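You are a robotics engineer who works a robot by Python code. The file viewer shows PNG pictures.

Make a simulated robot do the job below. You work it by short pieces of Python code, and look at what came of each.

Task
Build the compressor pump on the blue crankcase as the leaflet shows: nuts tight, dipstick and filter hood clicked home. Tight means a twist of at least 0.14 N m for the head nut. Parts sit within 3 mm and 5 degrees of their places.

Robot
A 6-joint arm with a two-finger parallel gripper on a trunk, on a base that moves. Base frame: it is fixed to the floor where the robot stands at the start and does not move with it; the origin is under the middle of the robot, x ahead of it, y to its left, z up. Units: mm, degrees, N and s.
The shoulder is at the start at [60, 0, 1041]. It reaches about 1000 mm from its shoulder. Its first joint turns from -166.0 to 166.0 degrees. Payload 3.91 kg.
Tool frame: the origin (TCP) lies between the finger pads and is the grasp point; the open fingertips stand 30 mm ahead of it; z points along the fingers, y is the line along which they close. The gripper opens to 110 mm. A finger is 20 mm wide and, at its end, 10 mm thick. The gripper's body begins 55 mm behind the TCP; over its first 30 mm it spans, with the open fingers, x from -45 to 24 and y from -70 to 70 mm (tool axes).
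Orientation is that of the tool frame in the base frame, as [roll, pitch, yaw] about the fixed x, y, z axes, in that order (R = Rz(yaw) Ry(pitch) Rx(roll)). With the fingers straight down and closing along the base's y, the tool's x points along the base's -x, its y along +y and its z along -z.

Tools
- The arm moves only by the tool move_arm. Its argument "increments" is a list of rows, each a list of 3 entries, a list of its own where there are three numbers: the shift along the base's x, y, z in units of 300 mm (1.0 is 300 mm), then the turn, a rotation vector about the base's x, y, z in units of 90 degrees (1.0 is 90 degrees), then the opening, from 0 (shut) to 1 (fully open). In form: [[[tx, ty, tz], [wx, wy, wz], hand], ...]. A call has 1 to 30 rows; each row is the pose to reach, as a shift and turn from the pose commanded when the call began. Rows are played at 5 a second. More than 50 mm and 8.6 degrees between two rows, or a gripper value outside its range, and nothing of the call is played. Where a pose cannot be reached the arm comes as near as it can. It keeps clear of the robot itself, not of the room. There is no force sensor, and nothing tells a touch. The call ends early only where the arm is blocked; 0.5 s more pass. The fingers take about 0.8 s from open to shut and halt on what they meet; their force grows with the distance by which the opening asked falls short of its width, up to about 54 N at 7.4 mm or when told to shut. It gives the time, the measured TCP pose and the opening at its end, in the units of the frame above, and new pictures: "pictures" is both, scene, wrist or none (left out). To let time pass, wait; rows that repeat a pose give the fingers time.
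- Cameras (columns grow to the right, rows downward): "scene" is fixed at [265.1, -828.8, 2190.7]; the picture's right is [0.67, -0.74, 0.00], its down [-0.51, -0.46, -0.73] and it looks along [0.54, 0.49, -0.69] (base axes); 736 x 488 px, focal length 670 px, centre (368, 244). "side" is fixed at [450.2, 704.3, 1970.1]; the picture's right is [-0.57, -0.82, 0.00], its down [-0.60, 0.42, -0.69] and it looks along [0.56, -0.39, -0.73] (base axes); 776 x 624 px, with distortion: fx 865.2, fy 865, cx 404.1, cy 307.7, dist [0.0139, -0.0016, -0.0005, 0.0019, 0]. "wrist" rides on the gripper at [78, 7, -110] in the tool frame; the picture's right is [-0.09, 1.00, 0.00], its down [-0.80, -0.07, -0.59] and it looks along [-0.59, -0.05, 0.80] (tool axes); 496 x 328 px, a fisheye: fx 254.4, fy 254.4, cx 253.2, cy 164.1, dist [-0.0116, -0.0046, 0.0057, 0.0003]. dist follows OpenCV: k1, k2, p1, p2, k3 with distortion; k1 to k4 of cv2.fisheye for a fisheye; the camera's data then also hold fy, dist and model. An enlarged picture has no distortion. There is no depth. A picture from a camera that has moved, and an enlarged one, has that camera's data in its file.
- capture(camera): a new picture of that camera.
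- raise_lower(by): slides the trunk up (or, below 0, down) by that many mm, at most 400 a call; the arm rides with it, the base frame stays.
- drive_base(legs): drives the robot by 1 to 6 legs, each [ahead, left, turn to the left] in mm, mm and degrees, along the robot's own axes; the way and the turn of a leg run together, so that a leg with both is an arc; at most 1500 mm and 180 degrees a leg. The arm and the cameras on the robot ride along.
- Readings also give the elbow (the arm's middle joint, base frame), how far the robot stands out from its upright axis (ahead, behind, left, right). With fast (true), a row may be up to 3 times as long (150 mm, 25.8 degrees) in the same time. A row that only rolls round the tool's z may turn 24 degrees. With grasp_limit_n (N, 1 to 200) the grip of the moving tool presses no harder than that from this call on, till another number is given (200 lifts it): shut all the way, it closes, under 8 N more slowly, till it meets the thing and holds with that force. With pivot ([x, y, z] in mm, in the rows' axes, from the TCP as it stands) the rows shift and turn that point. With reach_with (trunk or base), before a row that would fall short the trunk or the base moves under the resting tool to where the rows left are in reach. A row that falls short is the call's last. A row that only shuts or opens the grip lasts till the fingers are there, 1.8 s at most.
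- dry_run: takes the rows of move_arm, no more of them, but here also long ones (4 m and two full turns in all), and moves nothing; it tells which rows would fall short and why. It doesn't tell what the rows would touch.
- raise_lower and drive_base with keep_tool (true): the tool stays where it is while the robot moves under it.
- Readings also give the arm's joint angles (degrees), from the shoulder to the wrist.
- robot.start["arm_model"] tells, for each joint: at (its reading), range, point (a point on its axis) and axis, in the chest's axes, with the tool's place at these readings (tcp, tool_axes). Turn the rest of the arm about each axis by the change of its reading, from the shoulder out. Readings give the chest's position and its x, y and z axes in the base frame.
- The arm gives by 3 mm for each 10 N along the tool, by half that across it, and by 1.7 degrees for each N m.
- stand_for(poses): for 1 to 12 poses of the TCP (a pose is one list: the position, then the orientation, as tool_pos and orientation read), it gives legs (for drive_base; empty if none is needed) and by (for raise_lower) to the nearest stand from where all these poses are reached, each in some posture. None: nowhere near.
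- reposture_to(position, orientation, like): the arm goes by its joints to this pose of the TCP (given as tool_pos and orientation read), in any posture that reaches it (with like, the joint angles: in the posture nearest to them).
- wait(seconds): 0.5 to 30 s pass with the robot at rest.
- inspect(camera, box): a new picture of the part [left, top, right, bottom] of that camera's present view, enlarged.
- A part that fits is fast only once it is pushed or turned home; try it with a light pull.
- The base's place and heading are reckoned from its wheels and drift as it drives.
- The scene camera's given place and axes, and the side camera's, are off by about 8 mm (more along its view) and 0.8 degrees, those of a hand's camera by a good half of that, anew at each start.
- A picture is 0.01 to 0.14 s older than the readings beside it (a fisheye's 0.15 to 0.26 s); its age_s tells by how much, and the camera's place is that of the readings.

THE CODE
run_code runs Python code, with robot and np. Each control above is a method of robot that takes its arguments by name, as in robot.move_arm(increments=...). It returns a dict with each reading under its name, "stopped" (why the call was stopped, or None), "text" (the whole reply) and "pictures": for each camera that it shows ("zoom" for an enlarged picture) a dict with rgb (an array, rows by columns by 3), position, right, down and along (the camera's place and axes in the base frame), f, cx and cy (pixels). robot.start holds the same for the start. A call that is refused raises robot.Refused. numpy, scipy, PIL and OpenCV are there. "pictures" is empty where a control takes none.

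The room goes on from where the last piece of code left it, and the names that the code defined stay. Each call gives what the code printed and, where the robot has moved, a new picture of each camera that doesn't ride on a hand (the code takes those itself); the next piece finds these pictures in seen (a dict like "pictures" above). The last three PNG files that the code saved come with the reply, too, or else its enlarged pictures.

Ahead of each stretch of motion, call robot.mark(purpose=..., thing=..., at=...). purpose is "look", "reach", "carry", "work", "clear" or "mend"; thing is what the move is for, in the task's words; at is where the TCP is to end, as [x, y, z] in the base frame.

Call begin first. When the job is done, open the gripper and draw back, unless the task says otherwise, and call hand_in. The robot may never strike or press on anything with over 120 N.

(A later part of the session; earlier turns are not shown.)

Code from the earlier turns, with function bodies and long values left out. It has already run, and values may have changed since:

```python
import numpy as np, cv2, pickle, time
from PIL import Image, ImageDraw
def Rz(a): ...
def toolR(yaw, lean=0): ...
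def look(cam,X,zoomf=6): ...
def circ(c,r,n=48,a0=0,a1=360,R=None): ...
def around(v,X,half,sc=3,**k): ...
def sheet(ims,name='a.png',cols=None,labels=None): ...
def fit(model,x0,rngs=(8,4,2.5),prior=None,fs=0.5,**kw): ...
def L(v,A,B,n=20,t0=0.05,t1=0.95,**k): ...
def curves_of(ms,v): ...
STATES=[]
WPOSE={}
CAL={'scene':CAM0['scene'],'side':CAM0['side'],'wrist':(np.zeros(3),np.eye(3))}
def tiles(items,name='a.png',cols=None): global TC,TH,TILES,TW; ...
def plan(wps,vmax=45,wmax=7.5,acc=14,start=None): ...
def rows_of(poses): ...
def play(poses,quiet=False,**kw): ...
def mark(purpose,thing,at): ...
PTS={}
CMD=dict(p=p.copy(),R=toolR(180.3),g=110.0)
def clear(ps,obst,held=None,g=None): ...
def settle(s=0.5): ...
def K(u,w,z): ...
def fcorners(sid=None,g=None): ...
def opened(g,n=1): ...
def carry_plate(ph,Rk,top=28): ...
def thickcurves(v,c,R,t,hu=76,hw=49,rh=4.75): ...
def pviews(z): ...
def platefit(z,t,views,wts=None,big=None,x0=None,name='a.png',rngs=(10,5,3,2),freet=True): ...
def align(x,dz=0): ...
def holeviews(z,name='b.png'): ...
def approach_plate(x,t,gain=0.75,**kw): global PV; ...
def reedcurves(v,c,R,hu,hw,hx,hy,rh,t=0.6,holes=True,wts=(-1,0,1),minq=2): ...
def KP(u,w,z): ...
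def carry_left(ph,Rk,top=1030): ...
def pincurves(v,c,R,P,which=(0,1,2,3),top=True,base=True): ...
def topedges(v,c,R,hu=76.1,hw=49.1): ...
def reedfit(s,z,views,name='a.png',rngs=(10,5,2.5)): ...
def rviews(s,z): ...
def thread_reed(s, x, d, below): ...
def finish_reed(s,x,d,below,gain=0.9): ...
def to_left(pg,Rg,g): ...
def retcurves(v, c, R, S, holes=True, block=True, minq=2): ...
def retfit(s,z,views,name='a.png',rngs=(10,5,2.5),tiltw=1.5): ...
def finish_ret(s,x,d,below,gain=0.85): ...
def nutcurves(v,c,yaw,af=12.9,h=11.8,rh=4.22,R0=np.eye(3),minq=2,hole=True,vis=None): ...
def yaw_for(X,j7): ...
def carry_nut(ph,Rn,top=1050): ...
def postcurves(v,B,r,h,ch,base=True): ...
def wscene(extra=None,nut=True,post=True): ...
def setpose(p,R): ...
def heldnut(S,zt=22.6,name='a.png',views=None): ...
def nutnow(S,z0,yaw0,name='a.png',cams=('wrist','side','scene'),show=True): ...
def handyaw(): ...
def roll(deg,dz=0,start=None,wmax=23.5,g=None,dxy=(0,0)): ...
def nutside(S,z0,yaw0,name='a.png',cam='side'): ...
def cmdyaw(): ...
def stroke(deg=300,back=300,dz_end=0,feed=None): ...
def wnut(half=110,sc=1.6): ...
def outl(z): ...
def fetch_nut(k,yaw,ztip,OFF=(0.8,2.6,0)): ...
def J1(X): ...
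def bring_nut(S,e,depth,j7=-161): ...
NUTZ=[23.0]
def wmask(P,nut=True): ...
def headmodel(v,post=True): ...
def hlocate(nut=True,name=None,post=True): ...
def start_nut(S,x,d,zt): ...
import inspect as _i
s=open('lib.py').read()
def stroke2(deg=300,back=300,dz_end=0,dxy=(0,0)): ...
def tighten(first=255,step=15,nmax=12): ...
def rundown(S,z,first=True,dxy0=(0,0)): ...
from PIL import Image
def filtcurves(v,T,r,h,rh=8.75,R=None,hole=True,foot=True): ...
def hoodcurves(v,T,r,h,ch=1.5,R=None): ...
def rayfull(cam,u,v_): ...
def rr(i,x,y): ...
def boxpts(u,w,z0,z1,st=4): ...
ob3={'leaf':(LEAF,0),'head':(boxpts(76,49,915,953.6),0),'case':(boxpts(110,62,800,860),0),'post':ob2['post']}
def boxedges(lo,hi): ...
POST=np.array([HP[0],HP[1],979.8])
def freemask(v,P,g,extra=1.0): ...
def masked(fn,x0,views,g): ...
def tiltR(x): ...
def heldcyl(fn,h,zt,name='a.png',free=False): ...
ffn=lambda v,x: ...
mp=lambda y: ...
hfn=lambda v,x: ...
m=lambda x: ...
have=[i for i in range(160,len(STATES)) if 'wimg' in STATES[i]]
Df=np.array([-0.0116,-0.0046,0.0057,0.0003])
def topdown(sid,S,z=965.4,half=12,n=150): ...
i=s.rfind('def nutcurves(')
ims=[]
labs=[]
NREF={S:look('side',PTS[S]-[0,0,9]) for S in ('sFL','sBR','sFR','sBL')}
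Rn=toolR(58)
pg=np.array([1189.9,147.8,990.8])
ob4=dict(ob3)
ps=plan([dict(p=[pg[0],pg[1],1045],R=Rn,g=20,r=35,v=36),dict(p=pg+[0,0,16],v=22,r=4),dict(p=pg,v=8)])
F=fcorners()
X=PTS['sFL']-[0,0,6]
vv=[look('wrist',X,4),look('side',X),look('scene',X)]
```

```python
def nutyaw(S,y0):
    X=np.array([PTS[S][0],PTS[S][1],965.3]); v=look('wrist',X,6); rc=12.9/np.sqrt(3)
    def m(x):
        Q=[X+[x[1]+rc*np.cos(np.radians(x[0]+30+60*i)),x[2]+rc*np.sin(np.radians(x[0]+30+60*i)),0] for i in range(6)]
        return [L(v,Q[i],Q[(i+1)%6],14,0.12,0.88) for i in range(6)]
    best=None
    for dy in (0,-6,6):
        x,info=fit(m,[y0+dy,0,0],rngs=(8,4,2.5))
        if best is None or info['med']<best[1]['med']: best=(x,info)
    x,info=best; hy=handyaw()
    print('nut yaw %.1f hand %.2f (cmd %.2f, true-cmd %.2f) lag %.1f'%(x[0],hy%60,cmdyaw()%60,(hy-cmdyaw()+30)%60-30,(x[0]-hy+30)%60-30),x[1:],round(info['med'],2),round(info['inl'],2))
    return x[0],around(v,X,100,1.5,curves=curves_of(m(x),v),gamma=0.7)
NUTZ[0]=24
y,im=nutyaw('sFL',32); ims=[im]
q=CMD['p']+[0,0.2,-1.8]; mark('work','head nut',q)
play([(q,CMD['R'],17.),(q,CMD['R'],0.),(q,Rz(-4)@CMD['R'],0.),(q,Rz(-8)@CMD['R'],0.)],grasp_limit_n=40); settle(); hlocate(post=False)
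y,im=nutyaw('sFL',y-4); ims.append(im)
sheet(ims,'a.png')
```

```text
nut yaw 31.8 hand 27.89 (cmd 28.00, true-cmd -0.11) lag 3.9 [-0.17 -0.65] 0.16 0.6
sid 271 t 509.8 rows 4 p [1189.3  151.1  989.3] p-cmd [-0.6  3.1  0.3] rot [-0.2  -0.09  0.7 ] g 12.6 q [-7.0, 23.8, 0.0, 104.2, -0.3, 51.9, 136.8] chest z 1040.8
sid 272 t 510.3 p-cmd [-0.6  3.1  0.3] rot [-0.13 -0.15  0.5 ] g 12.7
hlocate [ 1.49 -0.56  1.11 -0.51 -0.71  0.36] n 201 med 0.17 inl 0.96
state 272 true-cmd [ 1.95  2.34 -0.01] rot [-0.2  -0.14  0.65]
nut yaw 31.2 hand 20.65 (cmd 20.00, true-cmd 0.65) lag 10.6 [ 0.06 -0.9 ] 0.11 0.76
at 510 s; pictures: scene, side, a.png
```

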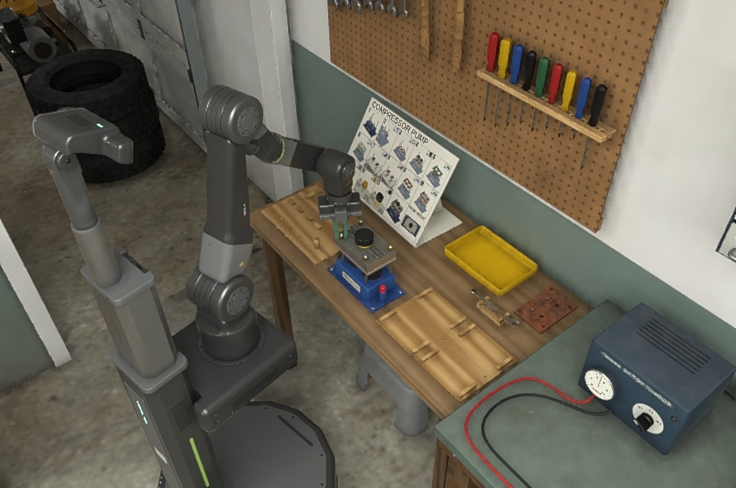

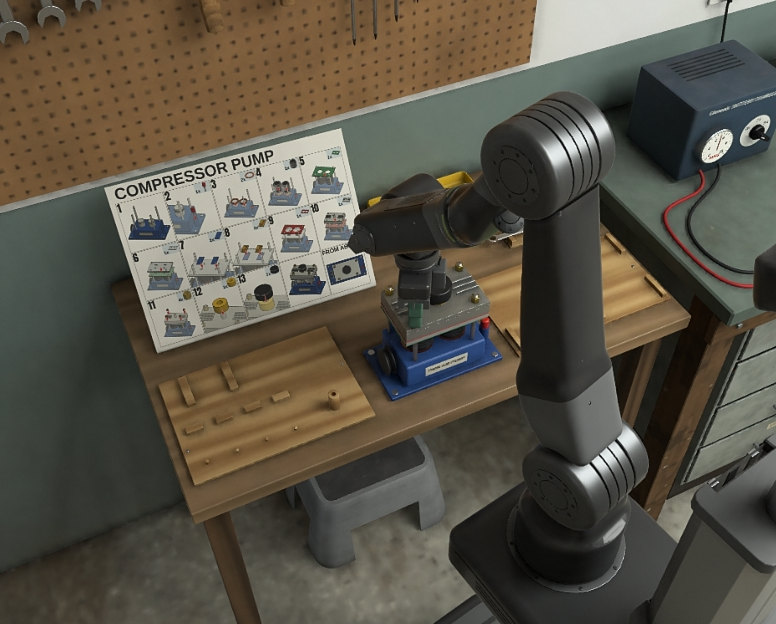

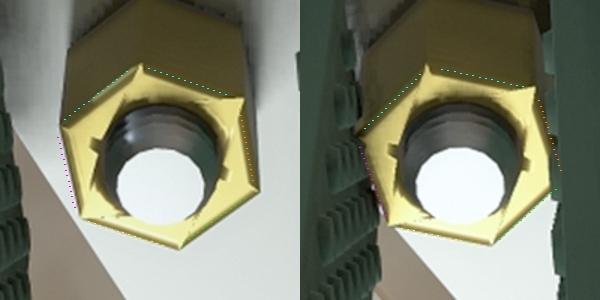

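```python
h0=handyaw(); mark('clear','head nut',CMD['p'])
play(opened(20)); settle(); hlocate(nut=False,post=False)
y,im=nutyaw('sFL',31); print('spring-back %.2f deg = %.2f N m'%(h0-handyaw(),(h0-handyaw())/1.7))
p0=CMD['p'].copy(); q=np.array([1130,40,1160.])
ps=plan([dict(p=p0+[0,0,70],v=28,r=25),dict(p=q,g=80,v=40)]); clear(ps,ob4)
mark('clear','head nut',q)
play(ps); settle()
ims=[];labs=[]
for S in NREF:
    X=PTS[S]-[0,0,9]; v=look('side',X)
    ims+=[around(NREF[S],X,45,2.5,gamma=0.75),around(v,X,45,2.5,gamma=0.75)]; labs+=[S+' before',S+' now']
sheet(ims,'n.png',8,labs)
fv=[look('side',POST),look('scene',POST)]
m=lambda x:sum([hfn(v,x) for v in fv],[]); xq,info=fit(m,[POST[0],POST[1],983.7,0,0],rngs=(6,3,2),prior=lambda y:np.array(y[3:])*0.5); print('hood',xq,info['med'],info['inl'])
a=look('side',K(0,0,890),4.2); b=look('scene',K(0,0,890),4.5)
tiles([(a,K(0,0,890),300,1.1,dict(gamma=0.8)),(b,K(0,0,890),220,1.5,dict(gamma=0.8))],'a.png')
```

```text
sid 273 t 511.3 rows 1 p [1189.3  150.6  989.3] p-cmd [-0.6  2.6  0.3] rot [-0.21 -0.09  0.1 ] g 20.1 q [-7.0, 23.7, 0.0, 104.2, -0.3, 52.0, 137.4] chest z 1040.8
sid 274 t 511.8 p-cmd [-0.7  2.5  0.2] rot [-0.21 -0.09  0.1 ] g 20.1
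hlocate [ 1.01 -0.09  0.69 -0.41 -0.56 -0.21] n 221 med 0.2 inl 0.91
state 274 true-cmd [1.07 1.84 0.08] rot [-0.25 -0.1   0.15]
nut yaw 32.0 hand 20.15 (cmd 20.00, true-cmd 0.15) lag 11.8 [-0.02 -0.88] 0.27 0.89
spring-back 0.50 deg = 0.29 N m
clearance [(('hood', 'finger'), 11.5), (('head', 'finger'), 13.8), (('sBL', 'finger'), 49.4), (('hood', 'body'), 68.7), (('sFR', 'finger'), 80.3)]
sid 275 t 513.9 rows 9 p [1129.5   42.6 1159.6] p-cmd [-0.5  2.6 -0.4] rot [0.13 0.15 0.1 ] g 79.9 q [10.6, 6.3, 0.0, 93.1, 0.1, 80.7, 119.6] chest z 1041.8
sid 276 t 514.4 p-cmd [-0.3  3.  -0.7] rot [0.05 0.22 0.1 ] g 79.9
hood [1218.77   90.94  983.66   -0.07   -0.3 ] 0.20826861400750132 0.975609756097561
at 514 s; pictures: scene, side, n.png, a.png
```

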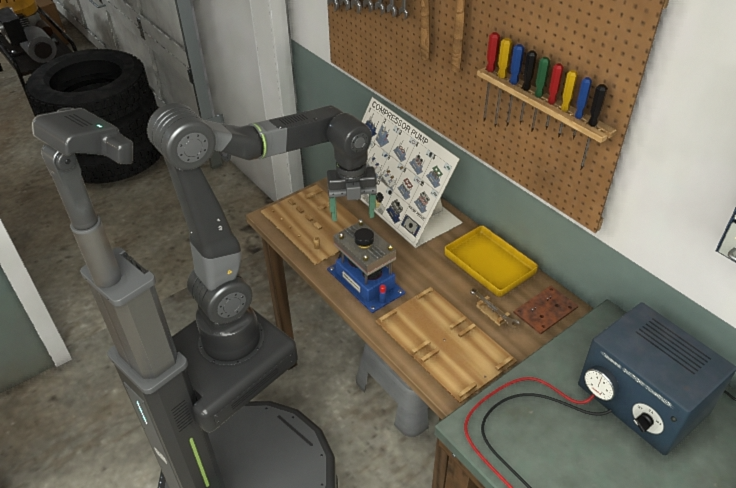

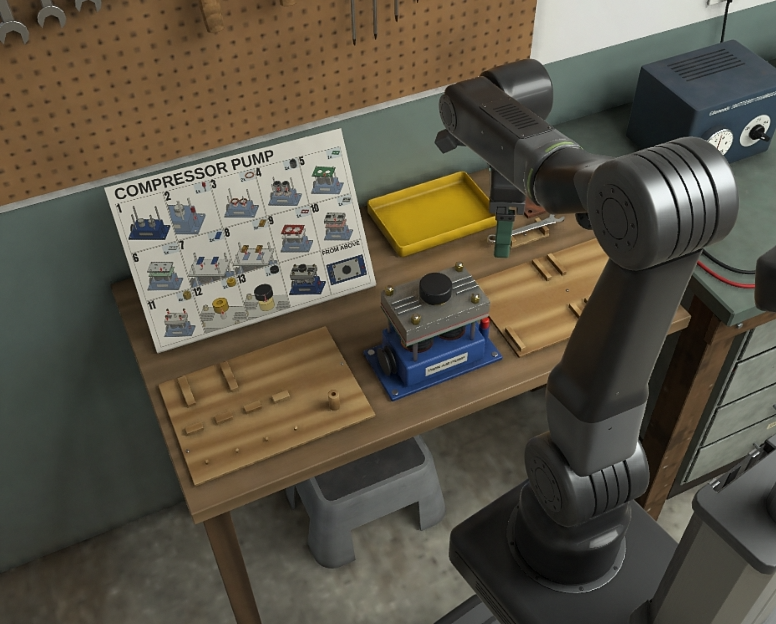

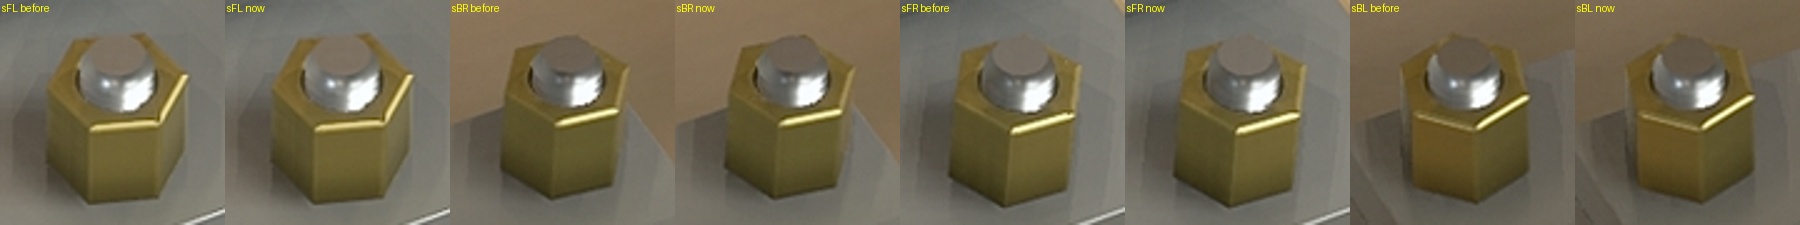

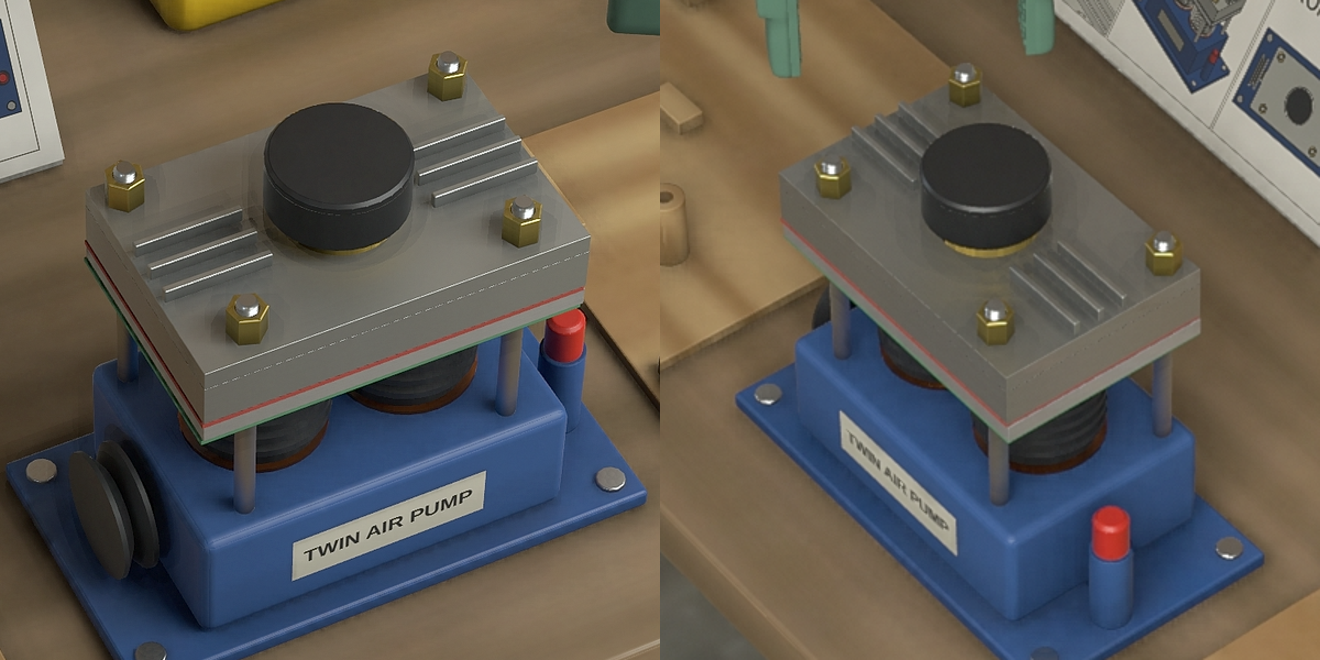

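Request:
hand_in()

```text
Handed in.
```

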